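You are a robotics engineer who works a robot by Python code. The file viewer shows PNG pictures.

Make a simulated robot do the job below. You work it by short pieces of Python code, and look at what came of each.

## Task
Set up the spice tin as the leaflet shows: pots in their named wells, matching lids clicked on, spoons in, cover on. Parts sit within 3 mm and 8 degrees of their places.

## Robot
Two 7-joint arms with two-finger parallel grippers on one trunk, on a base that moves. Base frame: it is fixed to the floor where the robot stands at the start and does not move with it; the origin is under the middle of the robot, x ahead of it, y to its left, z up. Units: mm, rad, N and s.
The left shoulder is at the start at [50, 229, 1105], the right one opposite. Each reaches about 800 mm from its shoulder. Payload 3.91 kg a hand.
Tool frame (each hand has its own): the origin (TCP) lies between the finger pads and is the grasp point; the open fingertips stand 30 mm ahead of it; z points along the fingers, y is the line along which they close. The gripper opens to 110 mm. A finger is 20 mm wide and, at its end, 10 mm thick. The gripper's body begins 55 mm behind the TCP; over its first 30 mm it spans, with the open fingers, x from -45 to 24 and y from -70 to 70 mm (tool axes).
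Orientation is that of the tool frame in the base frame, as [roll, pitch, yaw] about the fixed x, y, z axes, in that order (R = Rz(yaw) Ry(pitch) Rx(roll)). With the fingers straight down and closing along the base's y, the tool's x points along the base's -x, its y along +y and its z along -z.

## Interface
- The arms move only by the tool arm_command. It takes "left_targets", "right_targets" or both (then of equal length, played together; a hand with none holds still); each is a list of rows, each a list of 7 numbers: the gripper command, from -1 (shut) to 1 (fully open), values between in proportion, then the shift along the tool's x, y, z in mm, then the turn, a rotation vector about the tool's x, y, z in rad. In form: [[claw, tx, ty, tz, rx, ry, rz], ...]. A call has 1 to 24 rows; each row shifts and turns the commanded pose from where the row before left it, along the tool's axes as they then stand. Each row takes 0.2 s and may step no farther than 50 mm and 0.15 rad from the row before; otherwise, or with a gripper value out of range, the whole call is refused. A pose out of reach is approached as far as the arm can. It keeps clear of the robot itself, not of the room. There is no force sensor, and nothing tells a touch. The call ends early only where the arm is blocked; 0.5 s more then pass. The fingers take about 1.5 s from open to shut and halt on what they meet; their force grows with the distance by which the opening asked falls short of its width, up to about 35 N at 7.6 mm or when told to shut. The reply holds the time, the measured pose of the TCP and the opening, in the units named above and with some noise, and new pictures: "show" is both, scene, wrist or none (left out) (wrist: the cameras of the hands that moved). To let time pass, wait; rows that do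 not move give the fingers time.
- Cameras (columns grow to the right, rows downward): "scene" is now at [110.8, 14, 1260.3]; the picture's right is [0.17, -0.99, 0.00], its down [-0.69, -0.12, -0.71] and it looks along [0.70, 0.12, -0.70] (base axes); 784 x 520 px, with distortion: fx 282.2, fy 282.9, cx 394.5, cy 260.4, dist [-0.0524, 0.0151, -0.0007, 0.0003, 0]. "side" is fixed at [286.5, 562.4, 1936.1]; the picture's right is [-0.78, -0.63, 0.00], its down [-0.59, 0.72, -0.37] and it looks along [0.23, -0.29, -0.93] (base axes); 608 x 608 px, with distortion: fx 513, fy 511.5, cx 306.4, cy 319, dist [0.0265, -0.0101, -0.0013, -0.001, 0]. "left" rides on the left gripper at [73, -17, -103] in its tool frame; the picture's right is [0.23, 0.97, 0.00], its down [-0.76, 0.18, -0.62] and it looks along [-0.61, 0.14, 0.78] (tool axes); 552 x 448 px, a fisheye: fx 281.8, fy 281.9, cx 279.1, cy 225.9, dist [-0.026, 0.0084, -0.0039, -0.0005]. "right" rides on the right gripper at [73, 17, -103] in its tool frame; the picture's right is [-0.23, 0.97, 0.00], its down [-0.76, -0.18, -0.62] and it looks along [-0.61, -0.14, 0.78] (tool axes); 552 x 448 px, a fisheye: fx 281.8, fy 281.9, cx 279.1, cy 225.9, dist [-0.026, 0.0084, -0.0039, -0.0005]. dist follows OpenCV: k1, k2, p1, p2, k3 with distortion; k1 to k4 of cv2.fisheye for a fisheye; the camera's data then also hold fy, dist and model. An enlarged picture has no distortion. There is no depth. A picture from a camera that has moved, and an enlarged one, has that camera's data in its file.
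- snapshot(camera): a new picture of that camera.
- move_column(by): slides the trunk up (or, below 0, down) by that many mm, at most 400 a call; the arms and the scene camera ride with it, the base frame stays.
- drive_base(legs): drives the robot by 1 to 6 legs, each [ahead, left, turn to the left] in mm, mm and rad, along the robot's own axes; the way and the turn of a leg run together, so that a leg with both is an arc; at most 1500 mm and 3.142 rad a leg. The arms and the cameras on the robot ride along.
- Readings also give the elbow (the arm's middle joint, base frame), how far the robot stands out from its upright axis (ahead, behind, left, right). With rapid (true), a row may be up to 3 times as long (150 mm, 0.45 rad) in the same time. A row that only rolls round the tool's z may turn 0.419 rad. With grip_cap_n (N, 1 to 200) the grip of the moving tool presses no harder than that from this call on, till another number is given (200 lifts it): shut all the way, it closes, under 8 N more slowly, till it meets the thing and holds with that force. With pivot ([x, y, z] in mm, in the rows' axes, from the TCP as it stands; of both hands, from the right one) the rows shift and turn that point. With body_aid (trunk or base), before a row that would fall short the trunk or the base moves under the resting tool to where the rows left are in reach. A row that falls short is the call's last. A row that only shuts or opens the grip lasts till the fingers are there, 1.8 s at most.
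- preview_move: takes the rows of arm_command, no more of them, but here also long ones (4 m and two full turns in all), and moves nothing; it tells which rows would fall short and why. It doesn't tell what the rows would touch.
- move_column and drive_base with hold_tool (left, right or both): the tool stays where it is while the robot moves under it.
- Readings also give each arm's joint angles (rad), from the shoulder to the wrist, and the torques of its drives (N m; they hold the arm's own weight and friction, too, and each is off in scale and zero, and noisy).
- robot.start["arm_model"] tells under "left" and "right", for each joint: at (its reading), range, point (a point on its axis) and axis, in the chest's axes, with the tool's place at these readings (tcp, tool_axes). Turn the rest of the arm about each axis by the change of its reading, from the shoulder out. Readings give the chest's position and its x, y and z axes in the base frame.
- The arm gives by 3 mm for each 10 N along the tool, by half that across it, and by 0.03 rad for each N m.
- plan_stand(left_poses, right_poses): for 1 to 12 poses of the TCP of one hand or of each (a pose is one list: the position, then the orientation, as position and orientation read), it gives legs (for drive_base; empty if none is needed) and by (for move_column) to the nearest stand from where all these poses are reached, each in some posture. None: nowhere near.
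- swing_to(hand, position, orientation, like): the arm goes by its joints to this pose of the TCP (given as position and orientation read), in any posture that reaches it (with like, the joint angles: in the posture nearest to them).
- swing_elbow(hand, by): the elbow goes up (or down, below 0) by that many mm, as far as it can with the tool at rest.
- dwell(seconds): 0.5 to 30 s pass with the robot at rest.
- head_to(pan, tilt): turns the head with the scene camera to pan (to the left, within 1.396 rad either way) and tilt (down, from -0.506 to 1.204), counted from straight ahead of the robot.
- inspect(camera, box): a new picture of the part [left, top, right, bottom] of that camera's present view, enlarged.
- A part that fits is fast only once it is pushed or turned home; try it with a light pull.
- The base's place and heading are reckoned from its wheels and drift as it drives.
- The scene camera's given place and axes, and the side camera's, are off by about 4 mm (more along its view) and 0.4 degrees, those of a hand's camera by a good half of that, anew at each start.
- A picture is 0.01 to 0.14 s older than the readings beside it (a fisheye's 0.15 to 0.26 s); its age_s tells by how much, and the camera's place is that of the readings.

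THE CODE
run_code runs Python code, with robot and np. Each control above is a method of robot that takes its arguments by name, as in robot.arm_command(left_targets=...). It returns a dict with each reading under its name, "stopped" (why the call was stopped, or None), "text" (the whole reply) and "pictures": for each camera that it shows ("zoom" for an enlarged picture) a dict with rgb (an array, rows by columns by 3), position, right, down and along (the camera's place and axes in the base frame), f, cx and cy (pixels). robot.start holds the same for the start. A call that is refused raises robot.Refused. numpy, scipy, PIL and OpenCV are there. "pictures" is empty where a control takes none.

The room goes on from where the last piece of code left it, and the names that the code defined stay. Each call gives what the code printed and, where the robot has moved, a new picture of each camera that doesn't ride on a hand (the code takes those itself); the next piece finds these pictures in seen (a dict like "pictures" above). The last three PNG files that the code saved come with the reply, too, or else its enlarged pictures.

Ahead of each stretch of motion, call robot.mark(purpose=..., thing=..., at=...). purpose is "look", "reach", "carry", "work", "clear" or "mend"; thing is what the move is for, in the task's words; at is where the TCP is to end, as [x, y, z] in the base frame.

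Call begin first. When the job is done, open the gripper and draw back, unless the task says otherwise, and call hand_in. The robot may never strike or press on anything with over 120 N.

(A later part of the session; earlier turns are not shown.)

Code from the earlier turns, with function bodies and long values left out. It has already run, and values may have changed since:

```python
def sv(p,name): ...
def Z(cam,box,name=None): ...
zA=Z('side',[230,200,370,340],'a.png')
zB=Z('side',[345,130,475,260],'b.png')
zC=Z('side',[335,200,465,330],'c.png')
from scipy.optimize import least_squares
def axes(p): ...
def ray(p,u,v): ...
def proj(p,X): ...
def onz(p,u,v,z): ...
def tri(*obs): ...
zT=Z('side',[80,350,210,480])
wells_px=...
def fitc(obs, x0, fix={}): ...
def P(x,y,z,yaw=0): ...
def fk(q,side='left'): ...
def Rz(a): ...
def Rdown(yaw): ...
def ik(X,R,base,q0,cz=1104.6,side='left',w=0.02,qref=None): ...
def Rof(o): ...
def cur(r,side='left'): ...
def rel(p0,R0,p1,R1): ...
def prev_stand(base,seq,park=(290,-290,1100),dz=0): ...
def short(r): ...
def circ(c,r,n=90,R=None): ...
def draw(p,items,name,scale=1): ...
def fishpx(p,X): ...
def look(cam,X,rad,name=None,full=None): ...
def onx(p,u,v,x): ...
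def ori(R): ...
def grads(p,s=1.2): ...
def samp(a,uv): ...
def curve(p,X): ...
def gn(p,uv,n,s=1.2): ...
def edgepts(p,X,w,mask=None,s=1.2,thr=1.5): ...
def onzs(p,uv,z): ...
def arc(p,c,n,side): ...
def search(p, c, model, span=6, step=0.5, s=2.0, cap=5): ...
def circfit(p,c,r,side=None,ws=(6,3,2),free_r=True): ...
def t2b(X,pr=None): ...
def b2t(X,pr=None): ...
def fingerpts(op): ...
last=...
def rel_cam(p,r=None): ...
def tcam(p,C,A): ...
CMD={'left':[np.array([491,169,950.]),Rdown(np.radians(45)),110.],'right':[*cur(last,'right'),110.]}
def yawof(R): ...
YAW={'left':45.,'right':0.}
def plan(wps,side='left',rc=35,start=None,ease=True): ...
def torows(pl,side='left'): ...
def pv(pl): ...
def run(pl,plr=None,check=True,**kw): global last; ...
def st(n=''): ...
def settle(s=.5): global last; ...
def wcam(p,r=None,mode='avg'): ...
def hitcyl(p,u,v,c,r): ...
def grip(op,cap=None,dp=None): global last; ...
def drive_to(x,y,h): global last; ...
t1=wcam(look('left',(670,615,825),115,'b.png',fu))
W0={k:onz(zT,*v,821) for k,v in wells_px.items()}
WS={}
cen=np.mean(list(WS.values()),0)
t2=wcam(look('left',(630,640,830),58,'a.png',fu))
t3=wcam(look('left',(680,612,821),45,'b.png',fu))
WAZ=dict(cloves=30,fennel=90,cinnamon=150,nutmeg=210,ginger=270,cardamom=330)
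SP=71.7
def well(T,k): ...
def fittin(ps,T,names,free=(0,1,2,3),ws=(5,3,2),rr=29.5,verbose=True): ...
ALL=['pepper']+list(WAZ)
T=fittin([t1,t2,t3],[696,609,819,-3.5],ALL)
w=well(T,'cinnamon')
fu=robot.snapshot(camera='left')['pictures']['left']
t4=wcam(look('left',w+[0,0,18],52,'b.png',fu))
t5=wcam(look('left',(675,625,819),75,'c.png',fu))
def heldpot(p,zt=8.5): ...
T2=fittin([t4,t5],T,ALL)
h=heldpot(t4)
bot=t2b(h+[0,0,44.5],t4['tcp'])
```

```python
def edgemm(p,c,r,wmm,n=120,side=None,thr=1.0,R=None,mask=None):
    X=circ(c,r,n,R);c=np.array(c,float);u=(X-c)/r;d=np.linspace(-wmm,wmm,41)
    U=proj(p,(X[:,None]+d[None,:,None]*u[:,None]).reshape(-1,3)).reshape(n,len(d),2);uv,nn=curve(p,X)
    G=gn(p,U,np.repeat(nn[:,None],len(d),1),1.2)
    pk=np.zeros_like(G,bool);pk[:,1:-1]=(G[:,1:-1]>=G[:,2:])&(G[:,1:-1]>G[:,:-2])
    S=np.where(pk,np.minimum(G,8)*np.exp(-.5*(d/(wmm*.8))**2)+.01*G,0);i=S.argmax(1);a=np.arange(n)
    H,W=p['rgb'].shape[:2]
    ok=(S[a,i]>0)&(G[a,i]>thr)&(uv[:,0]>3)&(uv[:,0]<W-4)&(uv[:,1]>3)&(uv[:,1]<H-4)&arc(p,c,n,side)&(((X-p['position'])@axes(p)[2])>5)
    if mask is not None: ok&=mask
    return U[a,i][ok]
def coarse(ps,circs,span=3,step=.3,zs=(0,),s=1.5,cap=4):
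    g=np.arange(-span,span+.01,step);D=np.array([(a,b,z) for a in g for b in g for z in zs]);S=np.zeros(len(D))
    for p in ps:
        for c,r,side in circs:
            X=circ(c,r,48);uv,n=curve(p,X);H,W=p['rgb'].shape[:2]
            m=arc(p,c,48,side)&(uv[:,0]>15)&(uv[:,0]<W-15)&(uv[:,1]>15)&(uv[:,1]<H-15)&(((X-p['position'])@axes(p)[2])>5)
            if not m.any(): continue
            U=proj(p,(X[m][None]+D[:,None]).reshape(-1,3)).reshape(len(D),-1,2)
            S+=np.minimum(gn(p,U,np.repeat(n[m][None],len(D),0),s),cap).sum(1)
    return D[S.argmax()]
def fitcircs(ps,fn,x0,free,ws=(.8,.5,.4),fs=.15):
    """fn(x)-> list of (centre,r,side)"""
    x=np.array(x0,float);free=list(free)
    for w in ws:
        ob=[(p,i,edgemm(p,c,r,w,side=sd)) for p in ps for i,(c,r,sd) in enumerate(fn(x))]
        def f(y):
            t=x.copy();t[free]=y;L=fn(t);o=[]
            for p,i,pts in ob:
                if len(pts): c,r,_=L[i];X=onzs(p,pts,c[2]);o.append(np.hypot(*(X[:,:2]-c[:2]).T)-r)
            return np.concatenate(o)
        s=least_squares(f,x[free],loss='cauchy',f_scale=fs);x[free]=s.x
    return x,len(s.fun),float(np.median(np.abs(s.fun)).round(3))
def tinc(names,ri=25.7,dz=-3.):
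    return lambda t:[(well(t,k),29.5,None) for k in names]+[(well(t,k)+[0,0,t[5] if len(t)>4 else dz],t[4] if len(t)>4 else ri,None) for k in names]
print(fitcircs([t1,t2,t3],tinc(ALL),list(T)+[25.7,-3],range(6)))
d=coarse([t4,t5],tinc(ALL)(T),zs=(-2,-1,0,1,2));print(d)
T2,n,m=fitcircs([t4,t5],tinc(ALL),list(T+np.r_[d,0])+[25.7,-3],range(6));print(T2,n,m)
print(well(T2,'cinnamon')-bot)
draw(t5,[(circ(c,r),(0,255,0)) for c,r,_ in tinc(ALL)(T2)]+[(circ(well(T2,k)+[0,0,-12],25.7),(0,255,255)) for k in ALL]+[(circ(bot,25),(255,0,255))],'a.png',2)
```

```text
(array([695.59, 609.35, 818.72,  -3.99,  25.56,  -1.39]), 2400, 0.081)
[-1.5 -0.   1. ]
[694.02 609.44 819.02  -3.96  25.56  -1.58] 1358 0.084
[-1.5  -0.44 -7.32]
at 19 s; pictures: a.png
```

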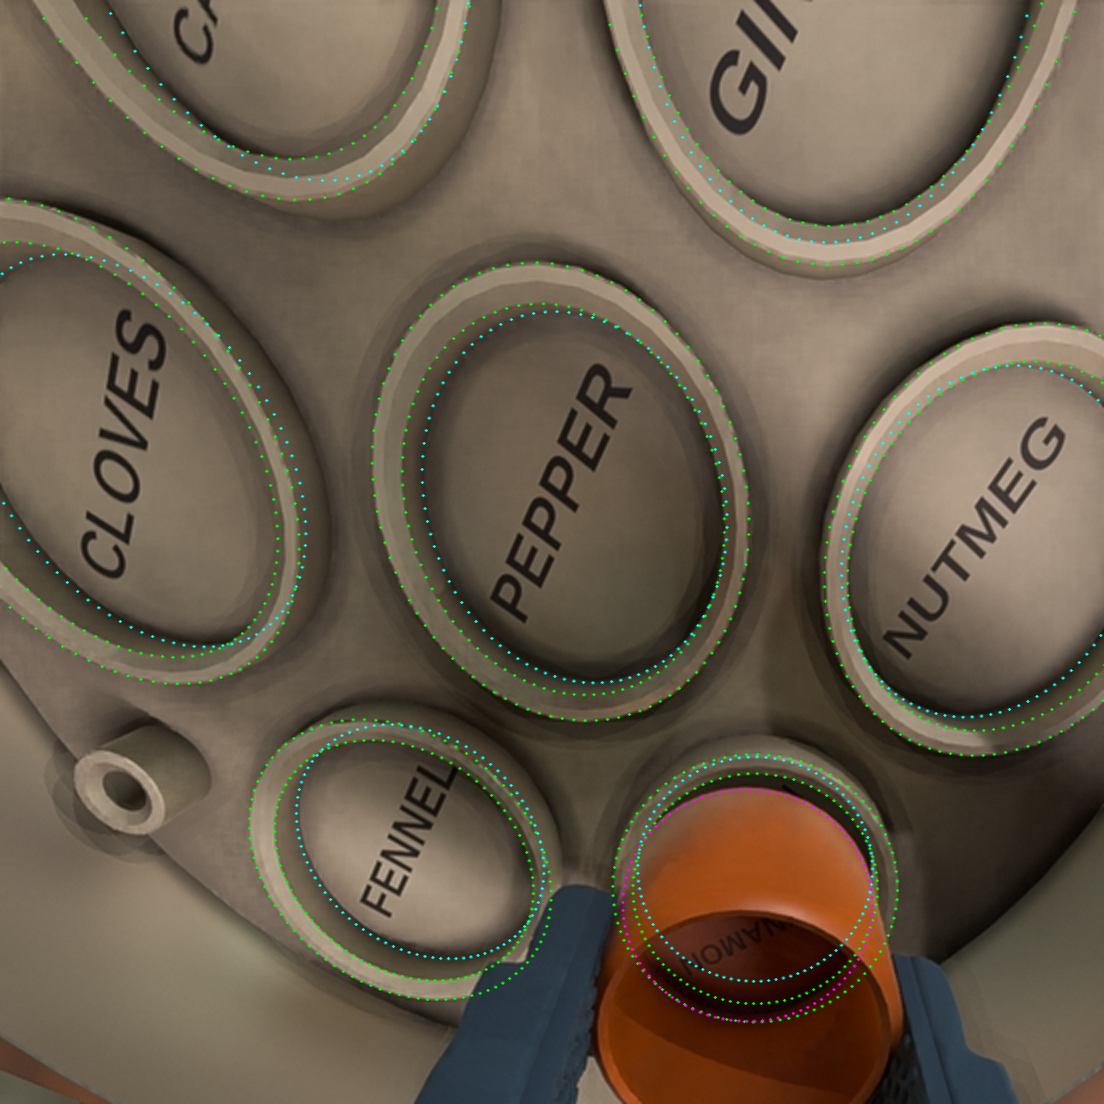

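```python
RI,DZI=25.56,-1.5
def tinm(names): return lambda t:[(well(t,k),29.5,None) for k in names]+[(well(t,k)+[0,0,DZI],RI,None) for k in names]
def loctin(ps,T0,names=ALL,span=3):
    d=coarse(ps,tinm(names)(T0),span=span,zs=(-1.5,0,1.5));x,n,m=fitcircs(ps,tinm(names),np.array(T0[:4])+np.r_[d,0],range(4));print('tin',x,n,m);return x
print('view1 tcp', t1['tcp'][0],'reading (624.7,651.3,945.2)');print('view2 tcp',t4['tcp'][0],last['left_position'])
c=CMD['left'][0]+[-1.5,-.45,0]
run(plan([dict(p=(c[0],c[1],876),v=4,rc=1),dict(p=(c[0],c[1],860),v=5)]));settle()
fu=robot.snapshot(camera='left')['pictures']['left'];print(rel_cam(fu)[0])
t6=wcam(look('left',w+[0,0,10],55,'a.png',fu));t7=wcam(look('left',(675,625,819),75,None,fu))
T3=loctin([t6,t7],T2);h=heldpot(t6);bot=t2b(h+[0,0,44.5],t6['tcp']);print(h,t6['tcp'][0],well(T3,'cinnamon')-bot,last['left_joint torques'])
```

```text
view1 tcp [624.32 651.44 944.51] reading (624.7,651.3,945.2)
view2 tcp [635.97 650.22 878.81] [636.9, 649.7, 879.0]
rows 5 t 20.8 pos [634.6 651.1 859.4] err [-0.02  2.13 -0.6 ] rot [-1.6  3.   2.4] op 47.3 q [ 1.6   2.43 -1.75  1.59 -1.59  1.41 -1.33] el [ 340.  609. 1097.] chest [153.8, 170.5, 1108.2]
[  73.31  -17.39 -102.11]
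tin [695.37 610.44 818.27  -3.96] 1374 0.088
[ 0.01 -0.06  8.04] [635.08 651.15 859.42] [ 0.73 -0.42 11.39] [-3.99, -0.62, 6.33, 0.08, 0.08, -0.08, 0.0]
at 21 s; pictures: scene, side, a.png
```

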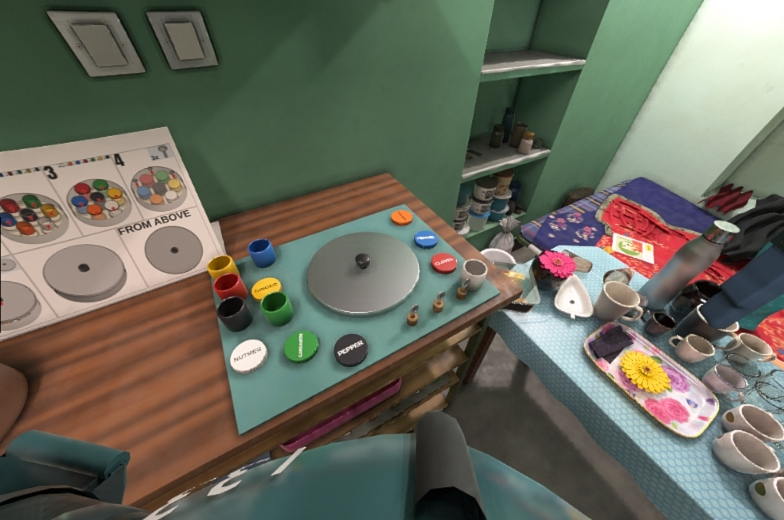

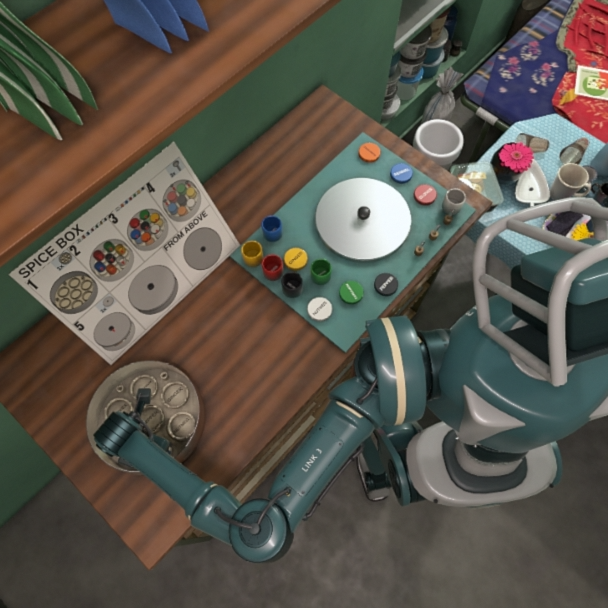

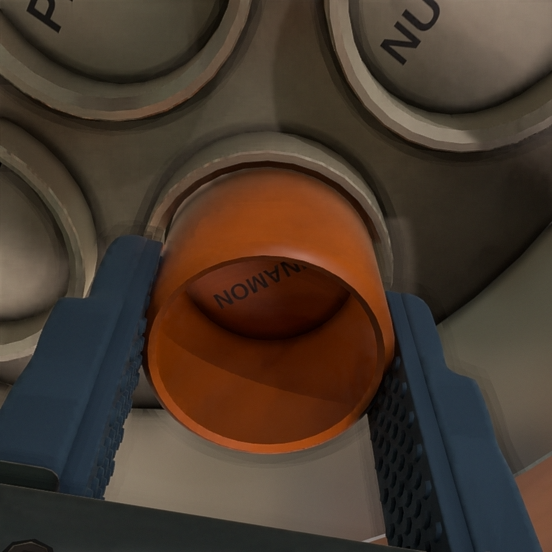

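```python
T=np.array([695.2,609.7,818.7,-3.97])
# rim & sockets from the high view t1 (tin at T1 there)
T1=loctin([t1,t2,t3],T)
best=[]
for z in np.arange(864,880,1.):
    for r_ in np.arange(113,118.1,.5):
        X=circ((T1[0],T1[1],z),r_,180);uv,n=curve(t1,X);m=(uv>5).all(1)&(uv<547).all(1)
        X2=circ((T3[0],T3[1],z+T3[2]-T1[2]),r_,180);uv2,n2=curve(t7,X2);m2=(uv2>5).all(1)&(uv2<547).all(1)
        best.append((np.minimum(gn(t1,uv[m],n[m]),8).sum(),z,r_))
print(sorted(best)[::-1][:6])
draw(t1,[(circ((T1[0],T1[1],sorted(best)[-1][1]),sorted(best)[-1][2],180),(0,255,0))],'a.png',2)
def totin(X,T): return Rz(-np.radians(T[3]))@(np.array(X)-T[:3])
T2_=T2[:4]
for z in (820,824,828,832): print(z,totin(onz(t1,120,340,z),T1),totin(onz(t5,60,397,z),T2_),totin(onz(t1,43,71,z),T1))
sc=seen['scene'];zs1=Z('scene',[200,225,380,380],'b.png');zs2=Z('scene',[380,195,500,335],'c.png')
```

```text
tin [695.6  609.35 818.78  -3.99] 2405 0.082
[(np.float64(582.2650409525196), np.float64(869.0), np.float64(114.0)), (np.float64(575.4929002124331), np.float64(868.0), np.float64(114.5)), (np.float64(575.0316760825873), np.float64(868.0), np.float64(113.5)), (np.float64(574.6146499680722), np.float64(869.0), np.float64(113.0)), (np.float64(571.7141861438104), np.float64(870.0), np.float64(113.0)), (np.float64(569.8246837519423), np.float64(869.0), np.float64(113.5))]
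820 [49.65 84.16  1.22] [49.81 86.5   0.98] [99.11 -0.22  1.22]
824 [48.19 82.23  5.22] [48.09 83.73  4.98] [96.79 -0.66  5.22]
828 [46.74 80.31  9.22] [46.37 80.95  8.98] [94.46 -1.09  9.22]
832 [45.29 78.38 13.22] [44.65 78.17 12.98] [92.13 -1.53 13.22]
at 21 s; pictures: a.png, b.png, c.png
```

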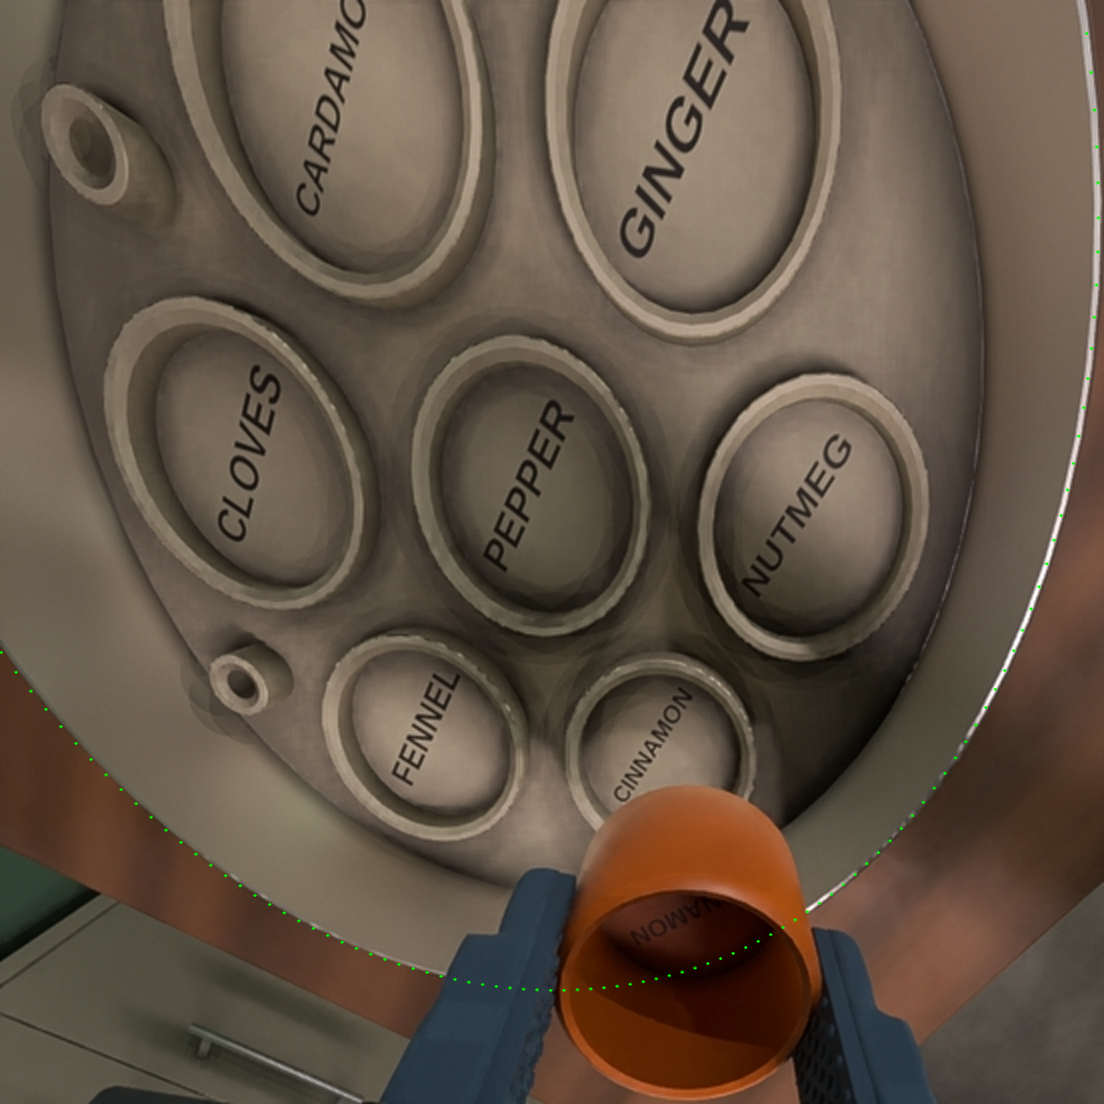

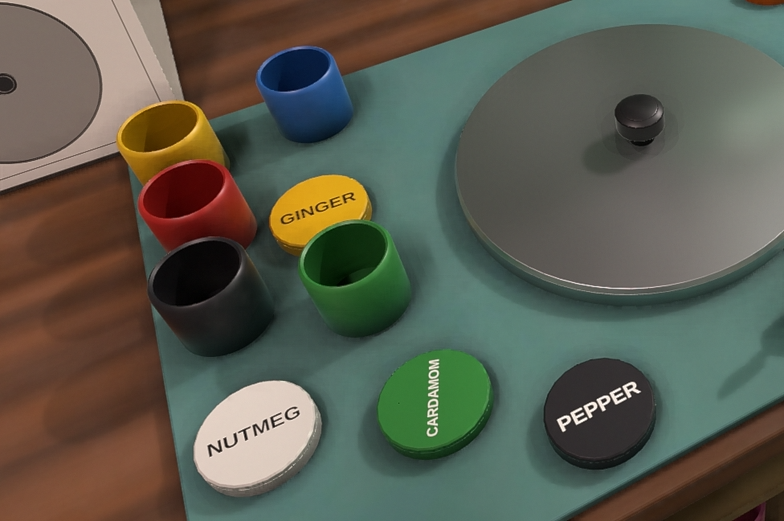

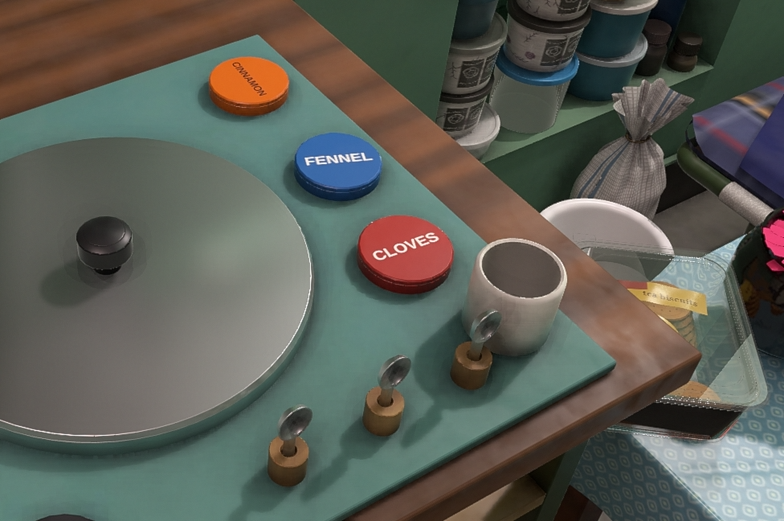

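```python
SIDE={k:onz(zz,*uv,852) for k,(zz,uv) in dict(yel=(zA,(95,213)),red=(zA,(185,274)),blk=(zA,(268,350)),grn=(zA,(394,294)),blu=(zA,(181,103)),wht=(zB,(517,316))).items()}
SCN={k:onz(zz,*uv,852) for k,(zz,uv) in dict(yel=(zs1,(160,127)),red=(zs1,(184,190)),blk=(zs1,(197,272)),grn=(zs1,(345,249)),blu=(zs1,(295,69)),wht=(zs2,(520,268))).items()}
for k in SIDE: print(k,SIDE[k],SCN[k],SCN[k]-SIDE[k])
est=SIDE['blk']+[9,-7,0]
robot.mark(purpose='clear',thing='cinnamon pot',at=[635,650,930])
grip(58,None,np.array([.4,-.2,-.3]))
robot.mark(purpose='reach',thing='pepper pot',at=[float(est[0]),float(est[1]),860])
c=CMD['left'][0]
pl=plan([dict(p=(c[0],c[1],895),v=25,rc=0),dict(p=(c[0],c[1],945),rc=30),dict(p=(680,400,950),yaw=70,op=72,rc=150),dict(p=(est[0],est[1],915),yaw=35)])
run(pl);settle()
fu=robot.snapshot(camera='left')['pictures']['left'];sv(fu,'a.png');print(rel_cam(fu)[0])
```

```text
yel [772.12 172.52 852.  ] [789.58 176.77 852.  ] [17.46  4.25  0.  ]
red [708.81 169.95 852.  ] [724.89 175.   852.  ] [16.08  5.04  0.  ]
blk [644.11 176.75 852.  ] [657.8  181.19 852.  ] [13.69  4.44  0.  ]
grn [612.41 107.38 852.  ] [628.17 109.9  852.  ] [15.76  2.52  0.  ]
blu [781.11  88.77 852.  ] [798.15  91.31 852.  ] [17.04  2.54  0.  ]
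wht [ 473.18 -258.69  852.  ] [ 481.19 -256.15  852.  ] [8.01 2.54 0.  ]
rows  t 21.9 pos [635.6 648.  860.1] err [ 0.58 -0.77  0.4 ] rot [-1.6  3.   2.4] op 58.4 q [ 1.59  2.42 -1.75  1.59 -1.59  1.41 -1.32] el [ 339.  609. 1098.] chest [153.8, 170.5, 1108.2]
rows 14 t 25.1 pos [654.1 169.9 914.5] err [ 0.99  0.15 -0.5 ] rot [-3.6 -4.  -0.7] op 71.4 q [ 1.41  1.39 -1.41  2.12 -1.59  1.59 -1.03] el [ 612.  464. 1099.] chest [153.9, 170.4, 1108.7]
[  73.86  -16.68 -101.49]
at 26 s; pictures: scene, side, a.png
```

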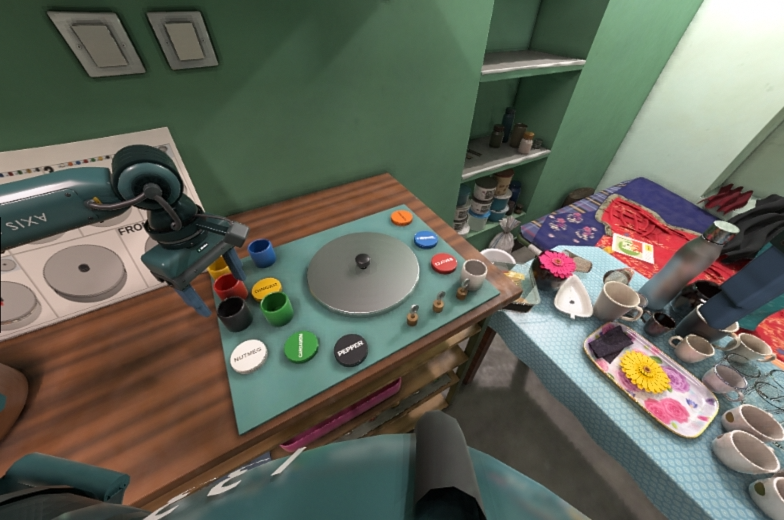

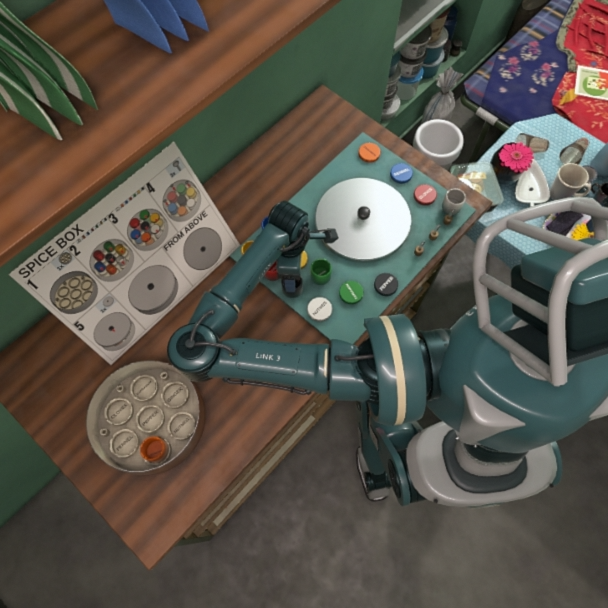

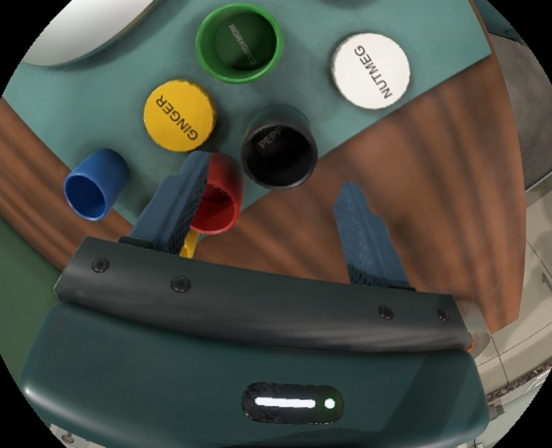

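```python
def potm(x): 
    c=np.array(x[:3]);return [(c,21.65,('far',-.3)),(c-[0,0,.5],24.85,('far',0.0))]
def locpot(X,fu,span=6,name=None,freez=False):
    p=wcam(look('left',X,42,None,fu));X=np.array(X,float)
    d=coarse([p],potm(X)+[(X+[0,0,1.2],23.,None)],span=span,step=.4)
    x,n,m=fitcircs([p],potm,X+d,(0,1,2) if freez else (0,1))
    if name: draw(p,[(circ(c,r),(0,255,0)) for c,r,_ in potm(x)],name)
    print('pot',x,n,m);return x
POT={}
for k,nm in (('blk','a.png'),('grn','b.png'),('blu','c.png'),('red',None)):
    e=SIDE[k]+[13,-4,0];e[2]=851.5
    POT[k]=locpot(e,fu,8,nm);print(k,POT[k]-SIDE[k]);locpot(POT[k],fu,1,None,True)
```

```text
pot [653.2  172.49 851.5 ] 129 0.102
blk [ 9.09 -4.27 -0.5 ]
pot [653.63 172.9  850.48] 131 0.077
pot [621.27 102.37 851.5 ] 132 0.057
grn [ 8.85 -5.02 -0.5 ]
pot [621.42 102.28 850.93] 132 0.058
pot [791.05  83.69 851.5 ] 119 0.117
blu [ 9.95 -5.07 -0.5 ]
pot [793.22  83.24 849.8 ] 127 0.081
pot [719.74 166.34 851.5 ] 111 0.077
red [10.93 -3.61 -0.5 ]
pot [719.77 166.32 851.38] 107 0.067
at 26 s; pictures: a.png, b.png, c.png
```

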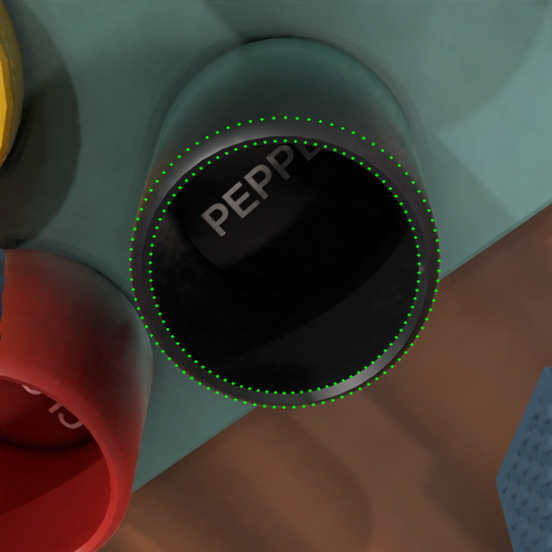

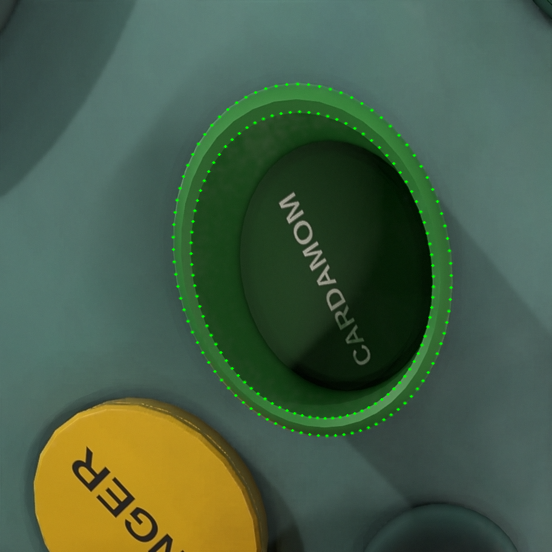

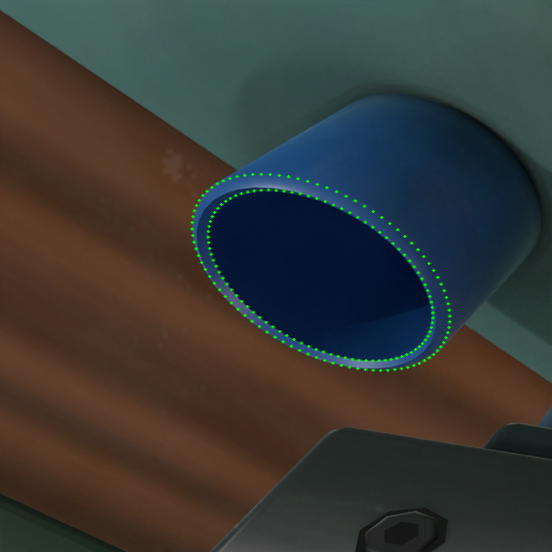

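```python
LV=[]
def snap():
    global fu
    fu=robot.snapshot(camera='left')['pictures']['left'];return fu
def lidviews(keys):
    for k in keys:
        try: LV.append((k,wcam(look('left',LID0[k],42,None,fu))))
        except Exception as e: print(k,e)
LID0={k:onz(zz,*uv,818)+[10,-4.5,0] for k,(zz,uv) in dict(yel=(zA,(286,252)),wht=(zA,(390,470)),grn=(zA,(527,397)),blk=(zC,(241,390)),red=(zB,(376,297)),blu=(zB,(264,197)),org=(zB,(115,100))).items()}
lidviews(['yel','wht'])
def held():
    snap();p=wcam(look('left',t2b((0,0,18)),48,None,fu));X=t2b((0,0,8.5),p['tcp'])
    d=coarse([p],potm(X)+[(X+[0,0,1.2],23.,None)],span=4,step=.4,zs=(-2,-1,0,1,2))
    x,n,m=fitcircs([p],potm,X+d,(0,1,2));h=b2t(x,p['tcp']);print('held',h,n,m);return h
def carry_pot(k,yaw,h,via=(690,400)):
    w=well(T,k);off=Rdown(np.radians(yaw))@h;tgt=w-off;zf=806.8+44.5+h[2]
    robot.mark(purpose='carry',thing=k+' pot',at=[float(tgt[0]),float(tgt[1]),float(zf)])
    c=CMD['left'][0];y0=YAW['left']
    wps=[dict(p=(c[0],c[1],955),rc=38)]
    if via: wps.append(dict(p=(via[0],via[1],955),yaw=y0+(yaw-y0)*.6,rc=150))
    wps+=[dict(p=(tgt[0],tgt[1],955),yaw=yaw,rc=25),dict(p=(tgt[0],tgt[1],zf+19),v=20)]
    run(plan(wps));settle()
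def align_pot(k,h,names=ALL,name='a.png'):
    snap();w=well(T,k);R=cur(last)[1]
    a=wcam(look('left',w+[0,0,15],55,None,fu));b=wcam(look('left',w+R@[25,0,0],90,None,fu))
    T_=loctin([a,b],T,names);bot=t2b(h+[0,0,44.5],a['tcp']);e=well(T_,k)-bot;print('offset',e)
    draw(a,[(circ(c,r),(0,255,0)) for c,r,_ in tinm(names)(T_)]+[(circ(bot,25),(255,0,255))],name)
    return e,T_
c=POT['blk']+[.2,.2,0]
run(plan([dict(p=(c[0],c[1],860),v=20)]));grip(0,25);h=held();lidviews(['yel','wht'])
carry_pot('pepper',35,h)
e,T_=align_pot('pepper',h,[k for k in ALL if k!='cinnamon']);sv(fu,'b.png')
```

```text
rows 4 t 26.9 pos [654.7 173.5 860. ] err [1.3  0.81 0.  ] rot [ 0.6 -3.  -1.7] op 71.4 q [ 1.29  1.39 -1.47  2.11 -1.71  1.45 -1.04] el [ 611.  467. 1087.] chest [153.8, 170.4, 1108.7]
rows  t 28.5 pos [653.5 172.8 858.4] err [ 0.1   0.11 -1.6 ] rot [ 0.6 -3.  -1.7] op 48.0 q [ 1.29  1.39 -1.47  2.11 -1.71  1.45 -1.04] el [ 611.  467. 1087.] chest [153.8, 170.5, 1108.7]
held [ 0.4  -0.13  7.37] 121 0.066
rows 16 t 32.1 pos [696.4 611.7 876.1] err [ 0.95  1.67 -1.57] rot [ 0.6 -3.  -1.7] op 48.0 q [ 1.59  2.24 -1.7   1.53 -1.58  1.46 -2.47] el [ 401.  609. 1100.] chest [154.2, 170.6, 1106.6]
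tin [694.95 609.54 817.65  -3.96] 1648 0.101
offset [-1.41 -1.5  -6.21]
at 33 s; pictures: scene, side, a.png, b.png
```

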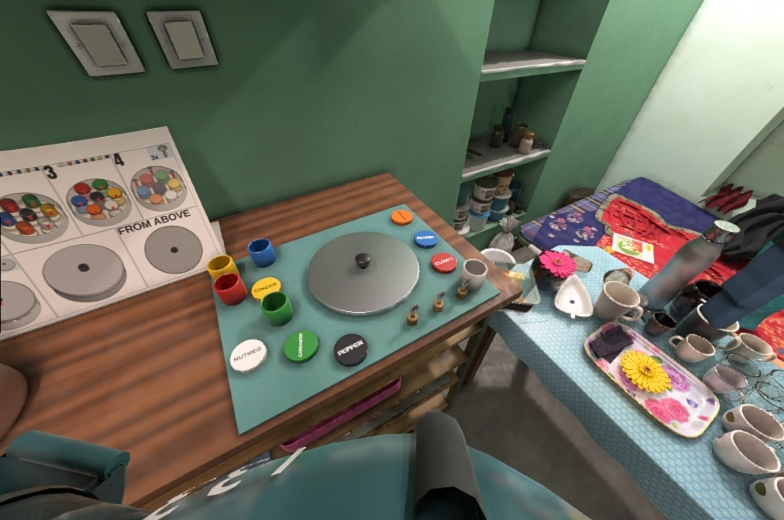

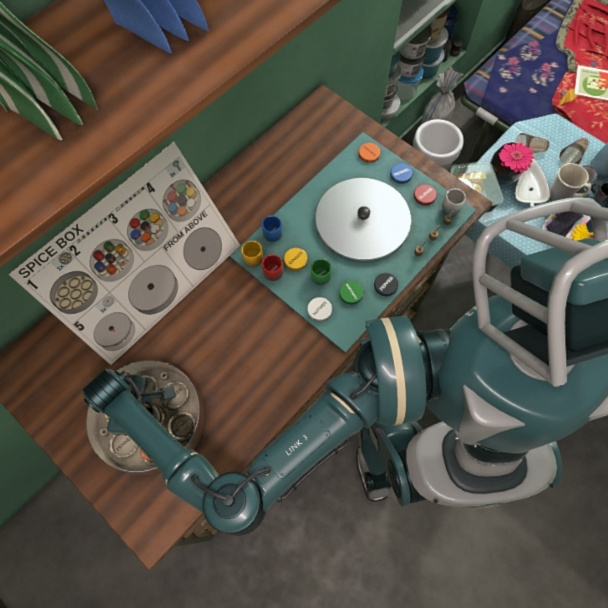

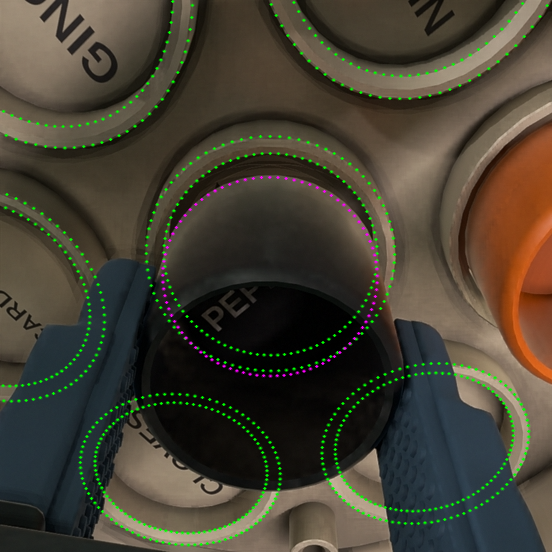

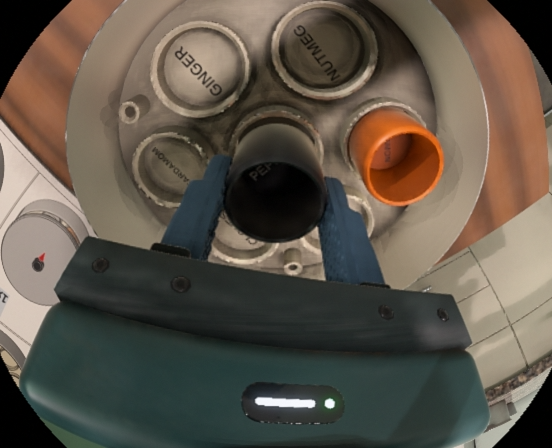

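```python
def insert_pot(k,h,e,names=ALL):
    c=CMD['left'][0]+[e[0],e[1],0];zf=c[2]+e[2]-11.9
    run(plan([dict(p=(c[0],c[1],c[2]-2),v=4,rc=1),dict(p=(c[0],c[1],zf),v=5)]))
    return align_pot(k,h,names)
e2,T_=insert_pot('pepper',h,e,[k for k in ALL if k!='cinnamon']);held()
```

```text
rows 4 t 33.7 pos [695.8 609.7 859.5] err [ 1.76  1.16 -0.06] rot [ 0.6 -8.  -0.7] op 48.0 q [ 1.6   2.24 -1.76  1.54 -1.59  1.4  -2.46] el [ 397.  608. 1097.] chest [154.3, 170.7, 1106.5]
tin [695.01 608.82 816.01  -3.98] 1552 0.108
offset [-0.46 -0.36  8.72]
held [ 0.1  -0.04  7.74] 130 0.101
at 34 s; pictures: scene, side, a.png
```

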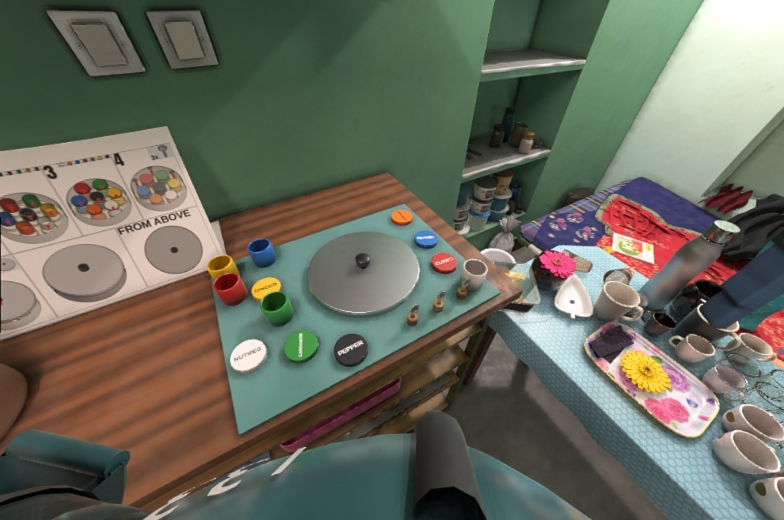

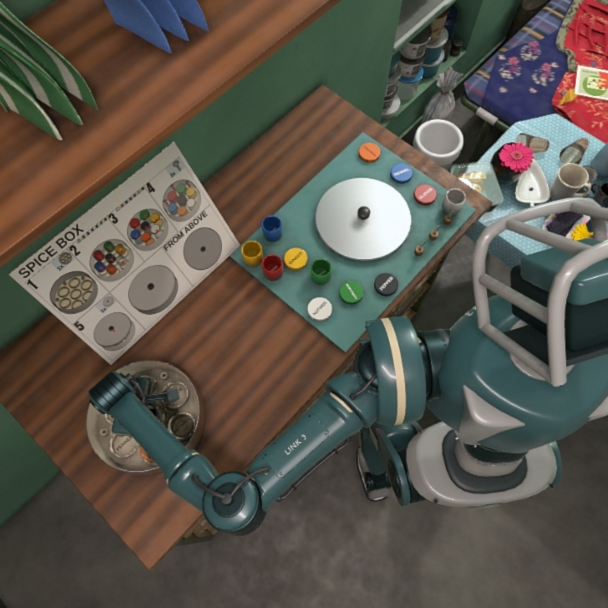

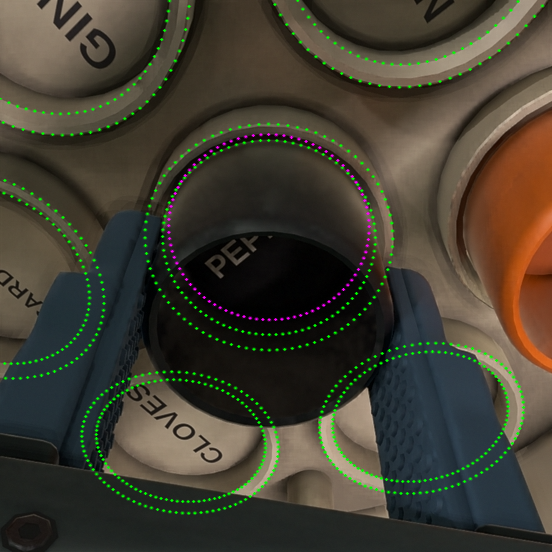

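```python
BP=np.array([.9,.6,0]);BT=np.array([1.1,.8,0])
def release(thing,op=58):
    c=CMD['left'][0];robot.mark(purpose='clear',thing=thing,at=[float(c[0]),float(c[1]),940]);grip(op)
def reach(thing,X,z,yaw,op=72,via=(690,400),zup=None,zt=945,vend=20,more=()):
    X=np.array(X)-BP;robot.mark(purpose='reach',thing=thing,at=[float(X[0]),float(X[1]),float(z)])
    c=CMD['left'][0];y0=YAW['left']
    wps=[dict(p=(c[0],c[1],zup or 897),v=25,rc=0),dict(p=(c[0],c[1],zt),rc=35)]
    if via: wps.append(dict(p=(via[0],via[1],zt),yaw=y0+(yaw-y0)*.4,op=op,rc=150))
    wps+=list(more)+[dict(p=(X[0],X[1],zt),yaw=yaw,op=op,rc=35),dict(p=(X[0],X[1],z),v=vend)]
    run(plan(wps))
def carry_pot(k,yaw,h,via=(690,400),more=()):
    w=well(T,k);off=Rdown(np.radians(yaw))@h;tgt=w-off-BT;zf=806.8+44.5+h[2]
    robot.mark(purpose='carry',thing=k+' pot',at=[float(tgt[0]),float(tgt[1]),float(zf)])
    c=CMD['left'][0];y0=YAW['left']
    wps=[dict(p=(c[0],c[1],955),rc=38)]+list(more)
    if via: wps.append(dict(p=(via[0],via[1],955),yaw=y0+(yaw-y0)*.6,rc=150))
    wps+=[dict(p=(tgt[0],tgt[1],955),yaw=yaw,rc=25),dict(p=(tgt[0],tgt[1],zf+19),v=20)]
    run(plan(wps));settle()
def insert_pot(k,h,e,names=ALL):
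    c=CMD['left'][0]+[e[0],e[1],0];zf=c[2]+e[2]-11.9
    run(plan([dict(p=(c[0],c[1],c[2]-2),v=4,rc=1),dict(p=(c[0],c[1],zf),v=5)]));settle()
    return align_pot(k,h,names)
release('pepper pot')
reach('cloves pot',POT['red'],860,20);grip(0,25);h=held();sv(fu,'c.png')
try: POT['yel']=locpot(SIDE['yel']+[10.5,-4.3,-.5],fu,3)
except Exception as ex: print(ex)
lidviews(['yel'])
carry_pot('cloves',30,h,via=(735,400))
e,T_=align_pot('cloves',h,['cloves','fennel','cardamom','ginger']);sv(fu,'b.png')
```

```text
rows  t 34.3 pos [694.4 610.6 858.7] err [ 0.36  2.06 -0.86] rot [ 4.6  3.  -2.7] op 57.9 q [ 1.6   2.24 -1.76  1.53 -1.58  1.41 -2.47] el [ 398.  606. 1098.] chest [154.1, 170.6, 1106.5]
rows 17 t 38.2 pos [719.2 165.8 860.1] err [0.36 0.06 0.1 ] rot [ 0.6 -3.  -2.5] op 71.0 q [ 1.33  1.32 -1.49  1.85 -1.67  1.45 -1.49] el [ 618.  447. 1089.] chest [153.7, 170.7, 1110.0]
rows  t 39.3 pos [719.2 165.9 860.1] err [0.36 0.16 0.1 ] rot [ 0.6 -3.  -2.5] op 47.8 q [ 1.33  1.32 -1.49  1.85 -1.67  1.45 -1.49] el [ 622.  449. 1089.] chest [153.7, 170.8, 1110.0]
held [-0.41 -0.07  7.81] 125 0.089
pot [779.57 165.26 851.5 ] 23 0.148
rows 17 t 43.3 pos [759.7 641.  876.2] err [ 1.57  0.78 -1.91] rot [ 2.6 -3.   3. ] op 47.8 q [ 1.56  2.02 -1.7   1.15 -1.51  1.45 -2.73] el [ 466.  589. 1101.] chest [153.7, 170.1, 1102.2]
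tin [694.47 610.12 818.71  -3.99] 989 0.099
offset [-0.41  0.27 -5.6 ]
at 44 s; pictures: scene, side, c.png, a.png, b.png
```

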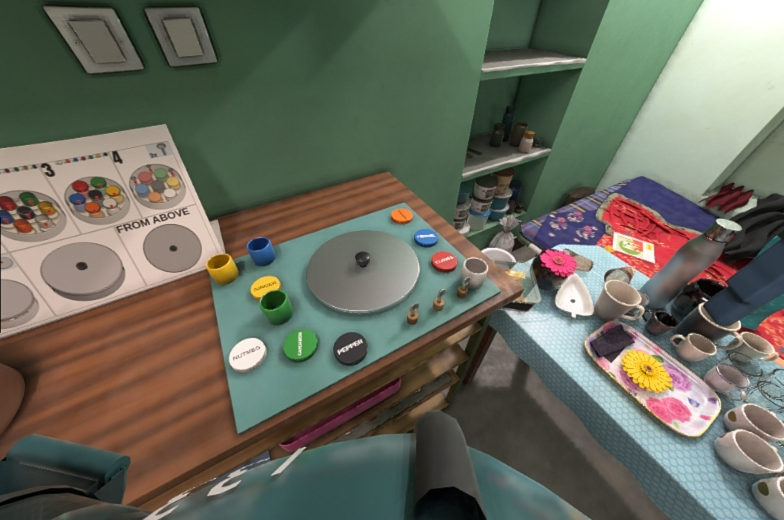

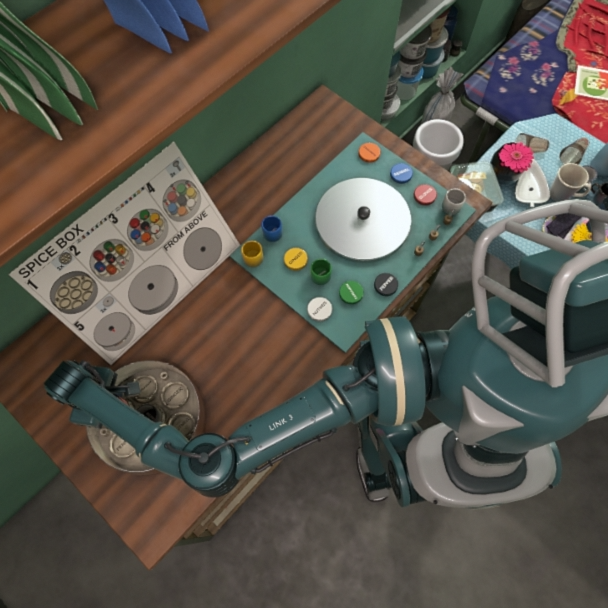

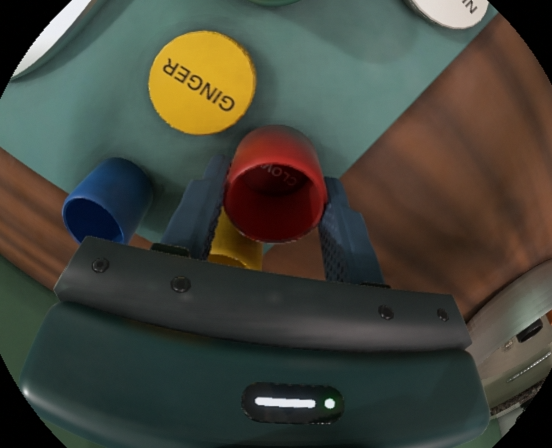

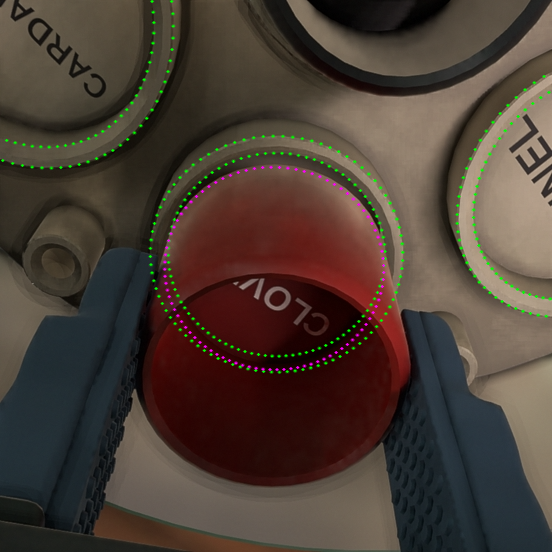

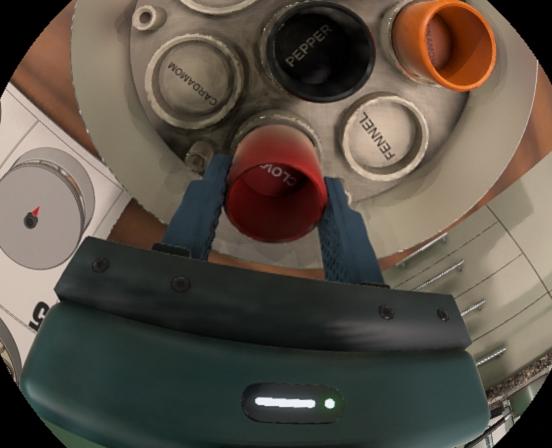

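```python
e2,T_=insert_pot('cloves',h,e,['cloves','fennel','cardamom','ginger'])
zy=look('side',SIDE['yel'],40,'b.png')
c=search(zy,SIDE['yel'],[(24.7,0,None),(21.4,0,None)],span=3);print(circfit(zy,c,21.4)[:2],SIDE['yel'])
for k in ('blu','grn','wht'):
    zz=look('side',SIDE[k],40);c=search(zz,SIDE[k],[(24.7,0,None),(21.4,0,None)],span=3);a=circfit(zz,c,21.4);print(k,a[:2],SIDE[k],POT.get(k,a[0])-a[0])
```

```text
rows 4 t 44.9 pos [759.8 640.1 860. ] err [ 2.07 -0.39 -0.61] rot [ 4.6 -4.   6. ] op 47.8 q [ 1.57  2.01 -1.76  1.14 -1.49  1.4  -2.73] el [ 467.  589. 1100.] chest [153.9, 170.2, 1102.3]
tin [694.82 608.72 818.89  -4.04] 983 0.102
offset [-0.6  -0.48 11.31]
(array([772.55, 173.36, 852.  ]), np.float64(21.306353330705974)) [772.12 172.52 852.  ]
blu (array([781.63,  89.21, 852.  ]), np.float64(21.302146003653576)) [781.11  88.77 852.  ] [ 9.42 -5.52 -0.5 ]
grn (array([612.73, 106.48, 852.  ]), np.float64(21.340282082129008)) [612.41 107.38 852.  ] [ 8.54 -4.12 -0.5 ]
wht (array([ 474.98, -261.86,  852.  ]), np.float64(21.35077891706198)) [ 473.18 -258.69  852.  ] [0. 0. 0.]
at 45 s; pictures: scene, side, a.png, b.png
```

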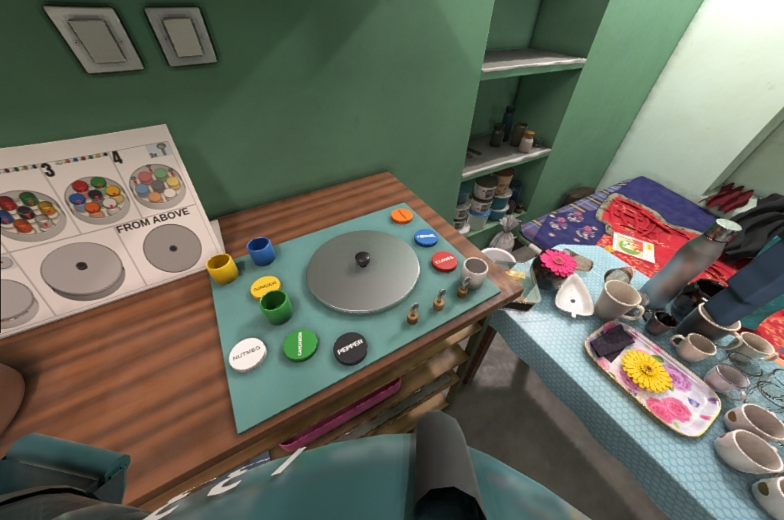

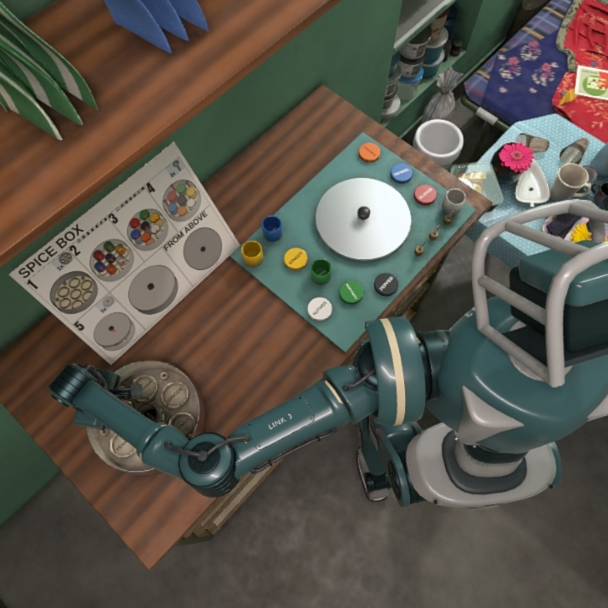

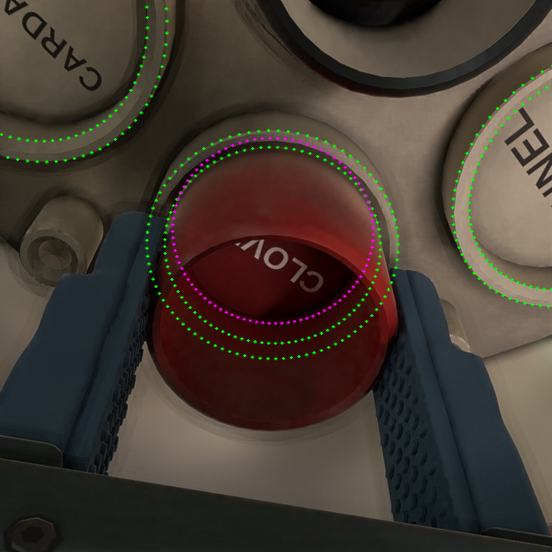

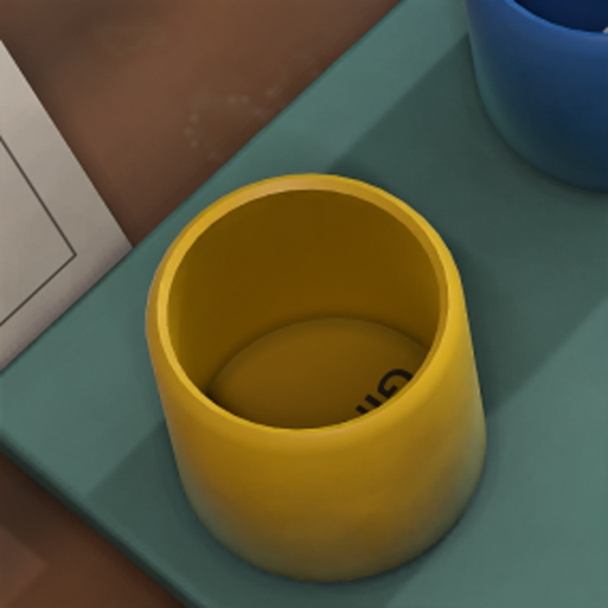

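```python
release('cloves pot')
reach('fennel pot',(792,83.5,851),860,60,via=(735,400));grip(0,25);h=held();sv(fu,'c.png')
lidviews(['yel'])
carry_pot('fennel',80,h,via=(725,400))
nm=['fennel','cardamom','ginger','nutmeg']
e,T_=align_pot('fennel',h,nm);sv(fu,'b.png')
```

```text
rows  t 46.0 pos [759.3 640.5 859.9] err [ 1.57  0.01 -0.71] rot [0.6 6.  6. ] op 57.7 q [ 1.57  2.   -1.76  1.13 -1.49  1.41 -2.74] el [ 468.  588. 1099.] chest [153.7, 170.1, 1102.2]
rows 19 t 50.2 pos [791.8  83.  858.3] err [ 0.7  0.1 -1.7] rot [ 4.6 -3.   0.6] op 71.5 q [ 1.38  0.98 -1.47  1.37 -1.67  1.49 -0.94] el [ 654.  348. 1074.] chest [153.3, 170.6, 1107.1]
rows  t 51.9 pos [791.8  83.  858.3] err [ 0.7  0.1 -1.7] rot [ 4.6 -3.   0.6] op 48.0 q [ 1.38  0.98 -1.47  1.37 -1.67  1.49 -0.94] el [ 654.  348. 1074.] chest [153.2, 170.6, 1107.1]
held [-0.45 -0.12  7.53] 130 0.065
rows 20 t 56.4 pos [699.5 680.1 876.7] err [ 0.63  0.1  -1.13] rot [-3.6 -2.   6.7] op 48.0 q [ 1.64  2.2  -1.69  1.25 -1.59  1.5  -1.94] el [ 412.  603. 1088.] chest [152.2, 170.0, 1103.6]
tin [694.57 608.91 818.78  -3.92] 517 0.117
offset [ 0.57 -0.57 -6.07]
at 57 s; pictures: scene, side, c.png, a.png, b.png
```

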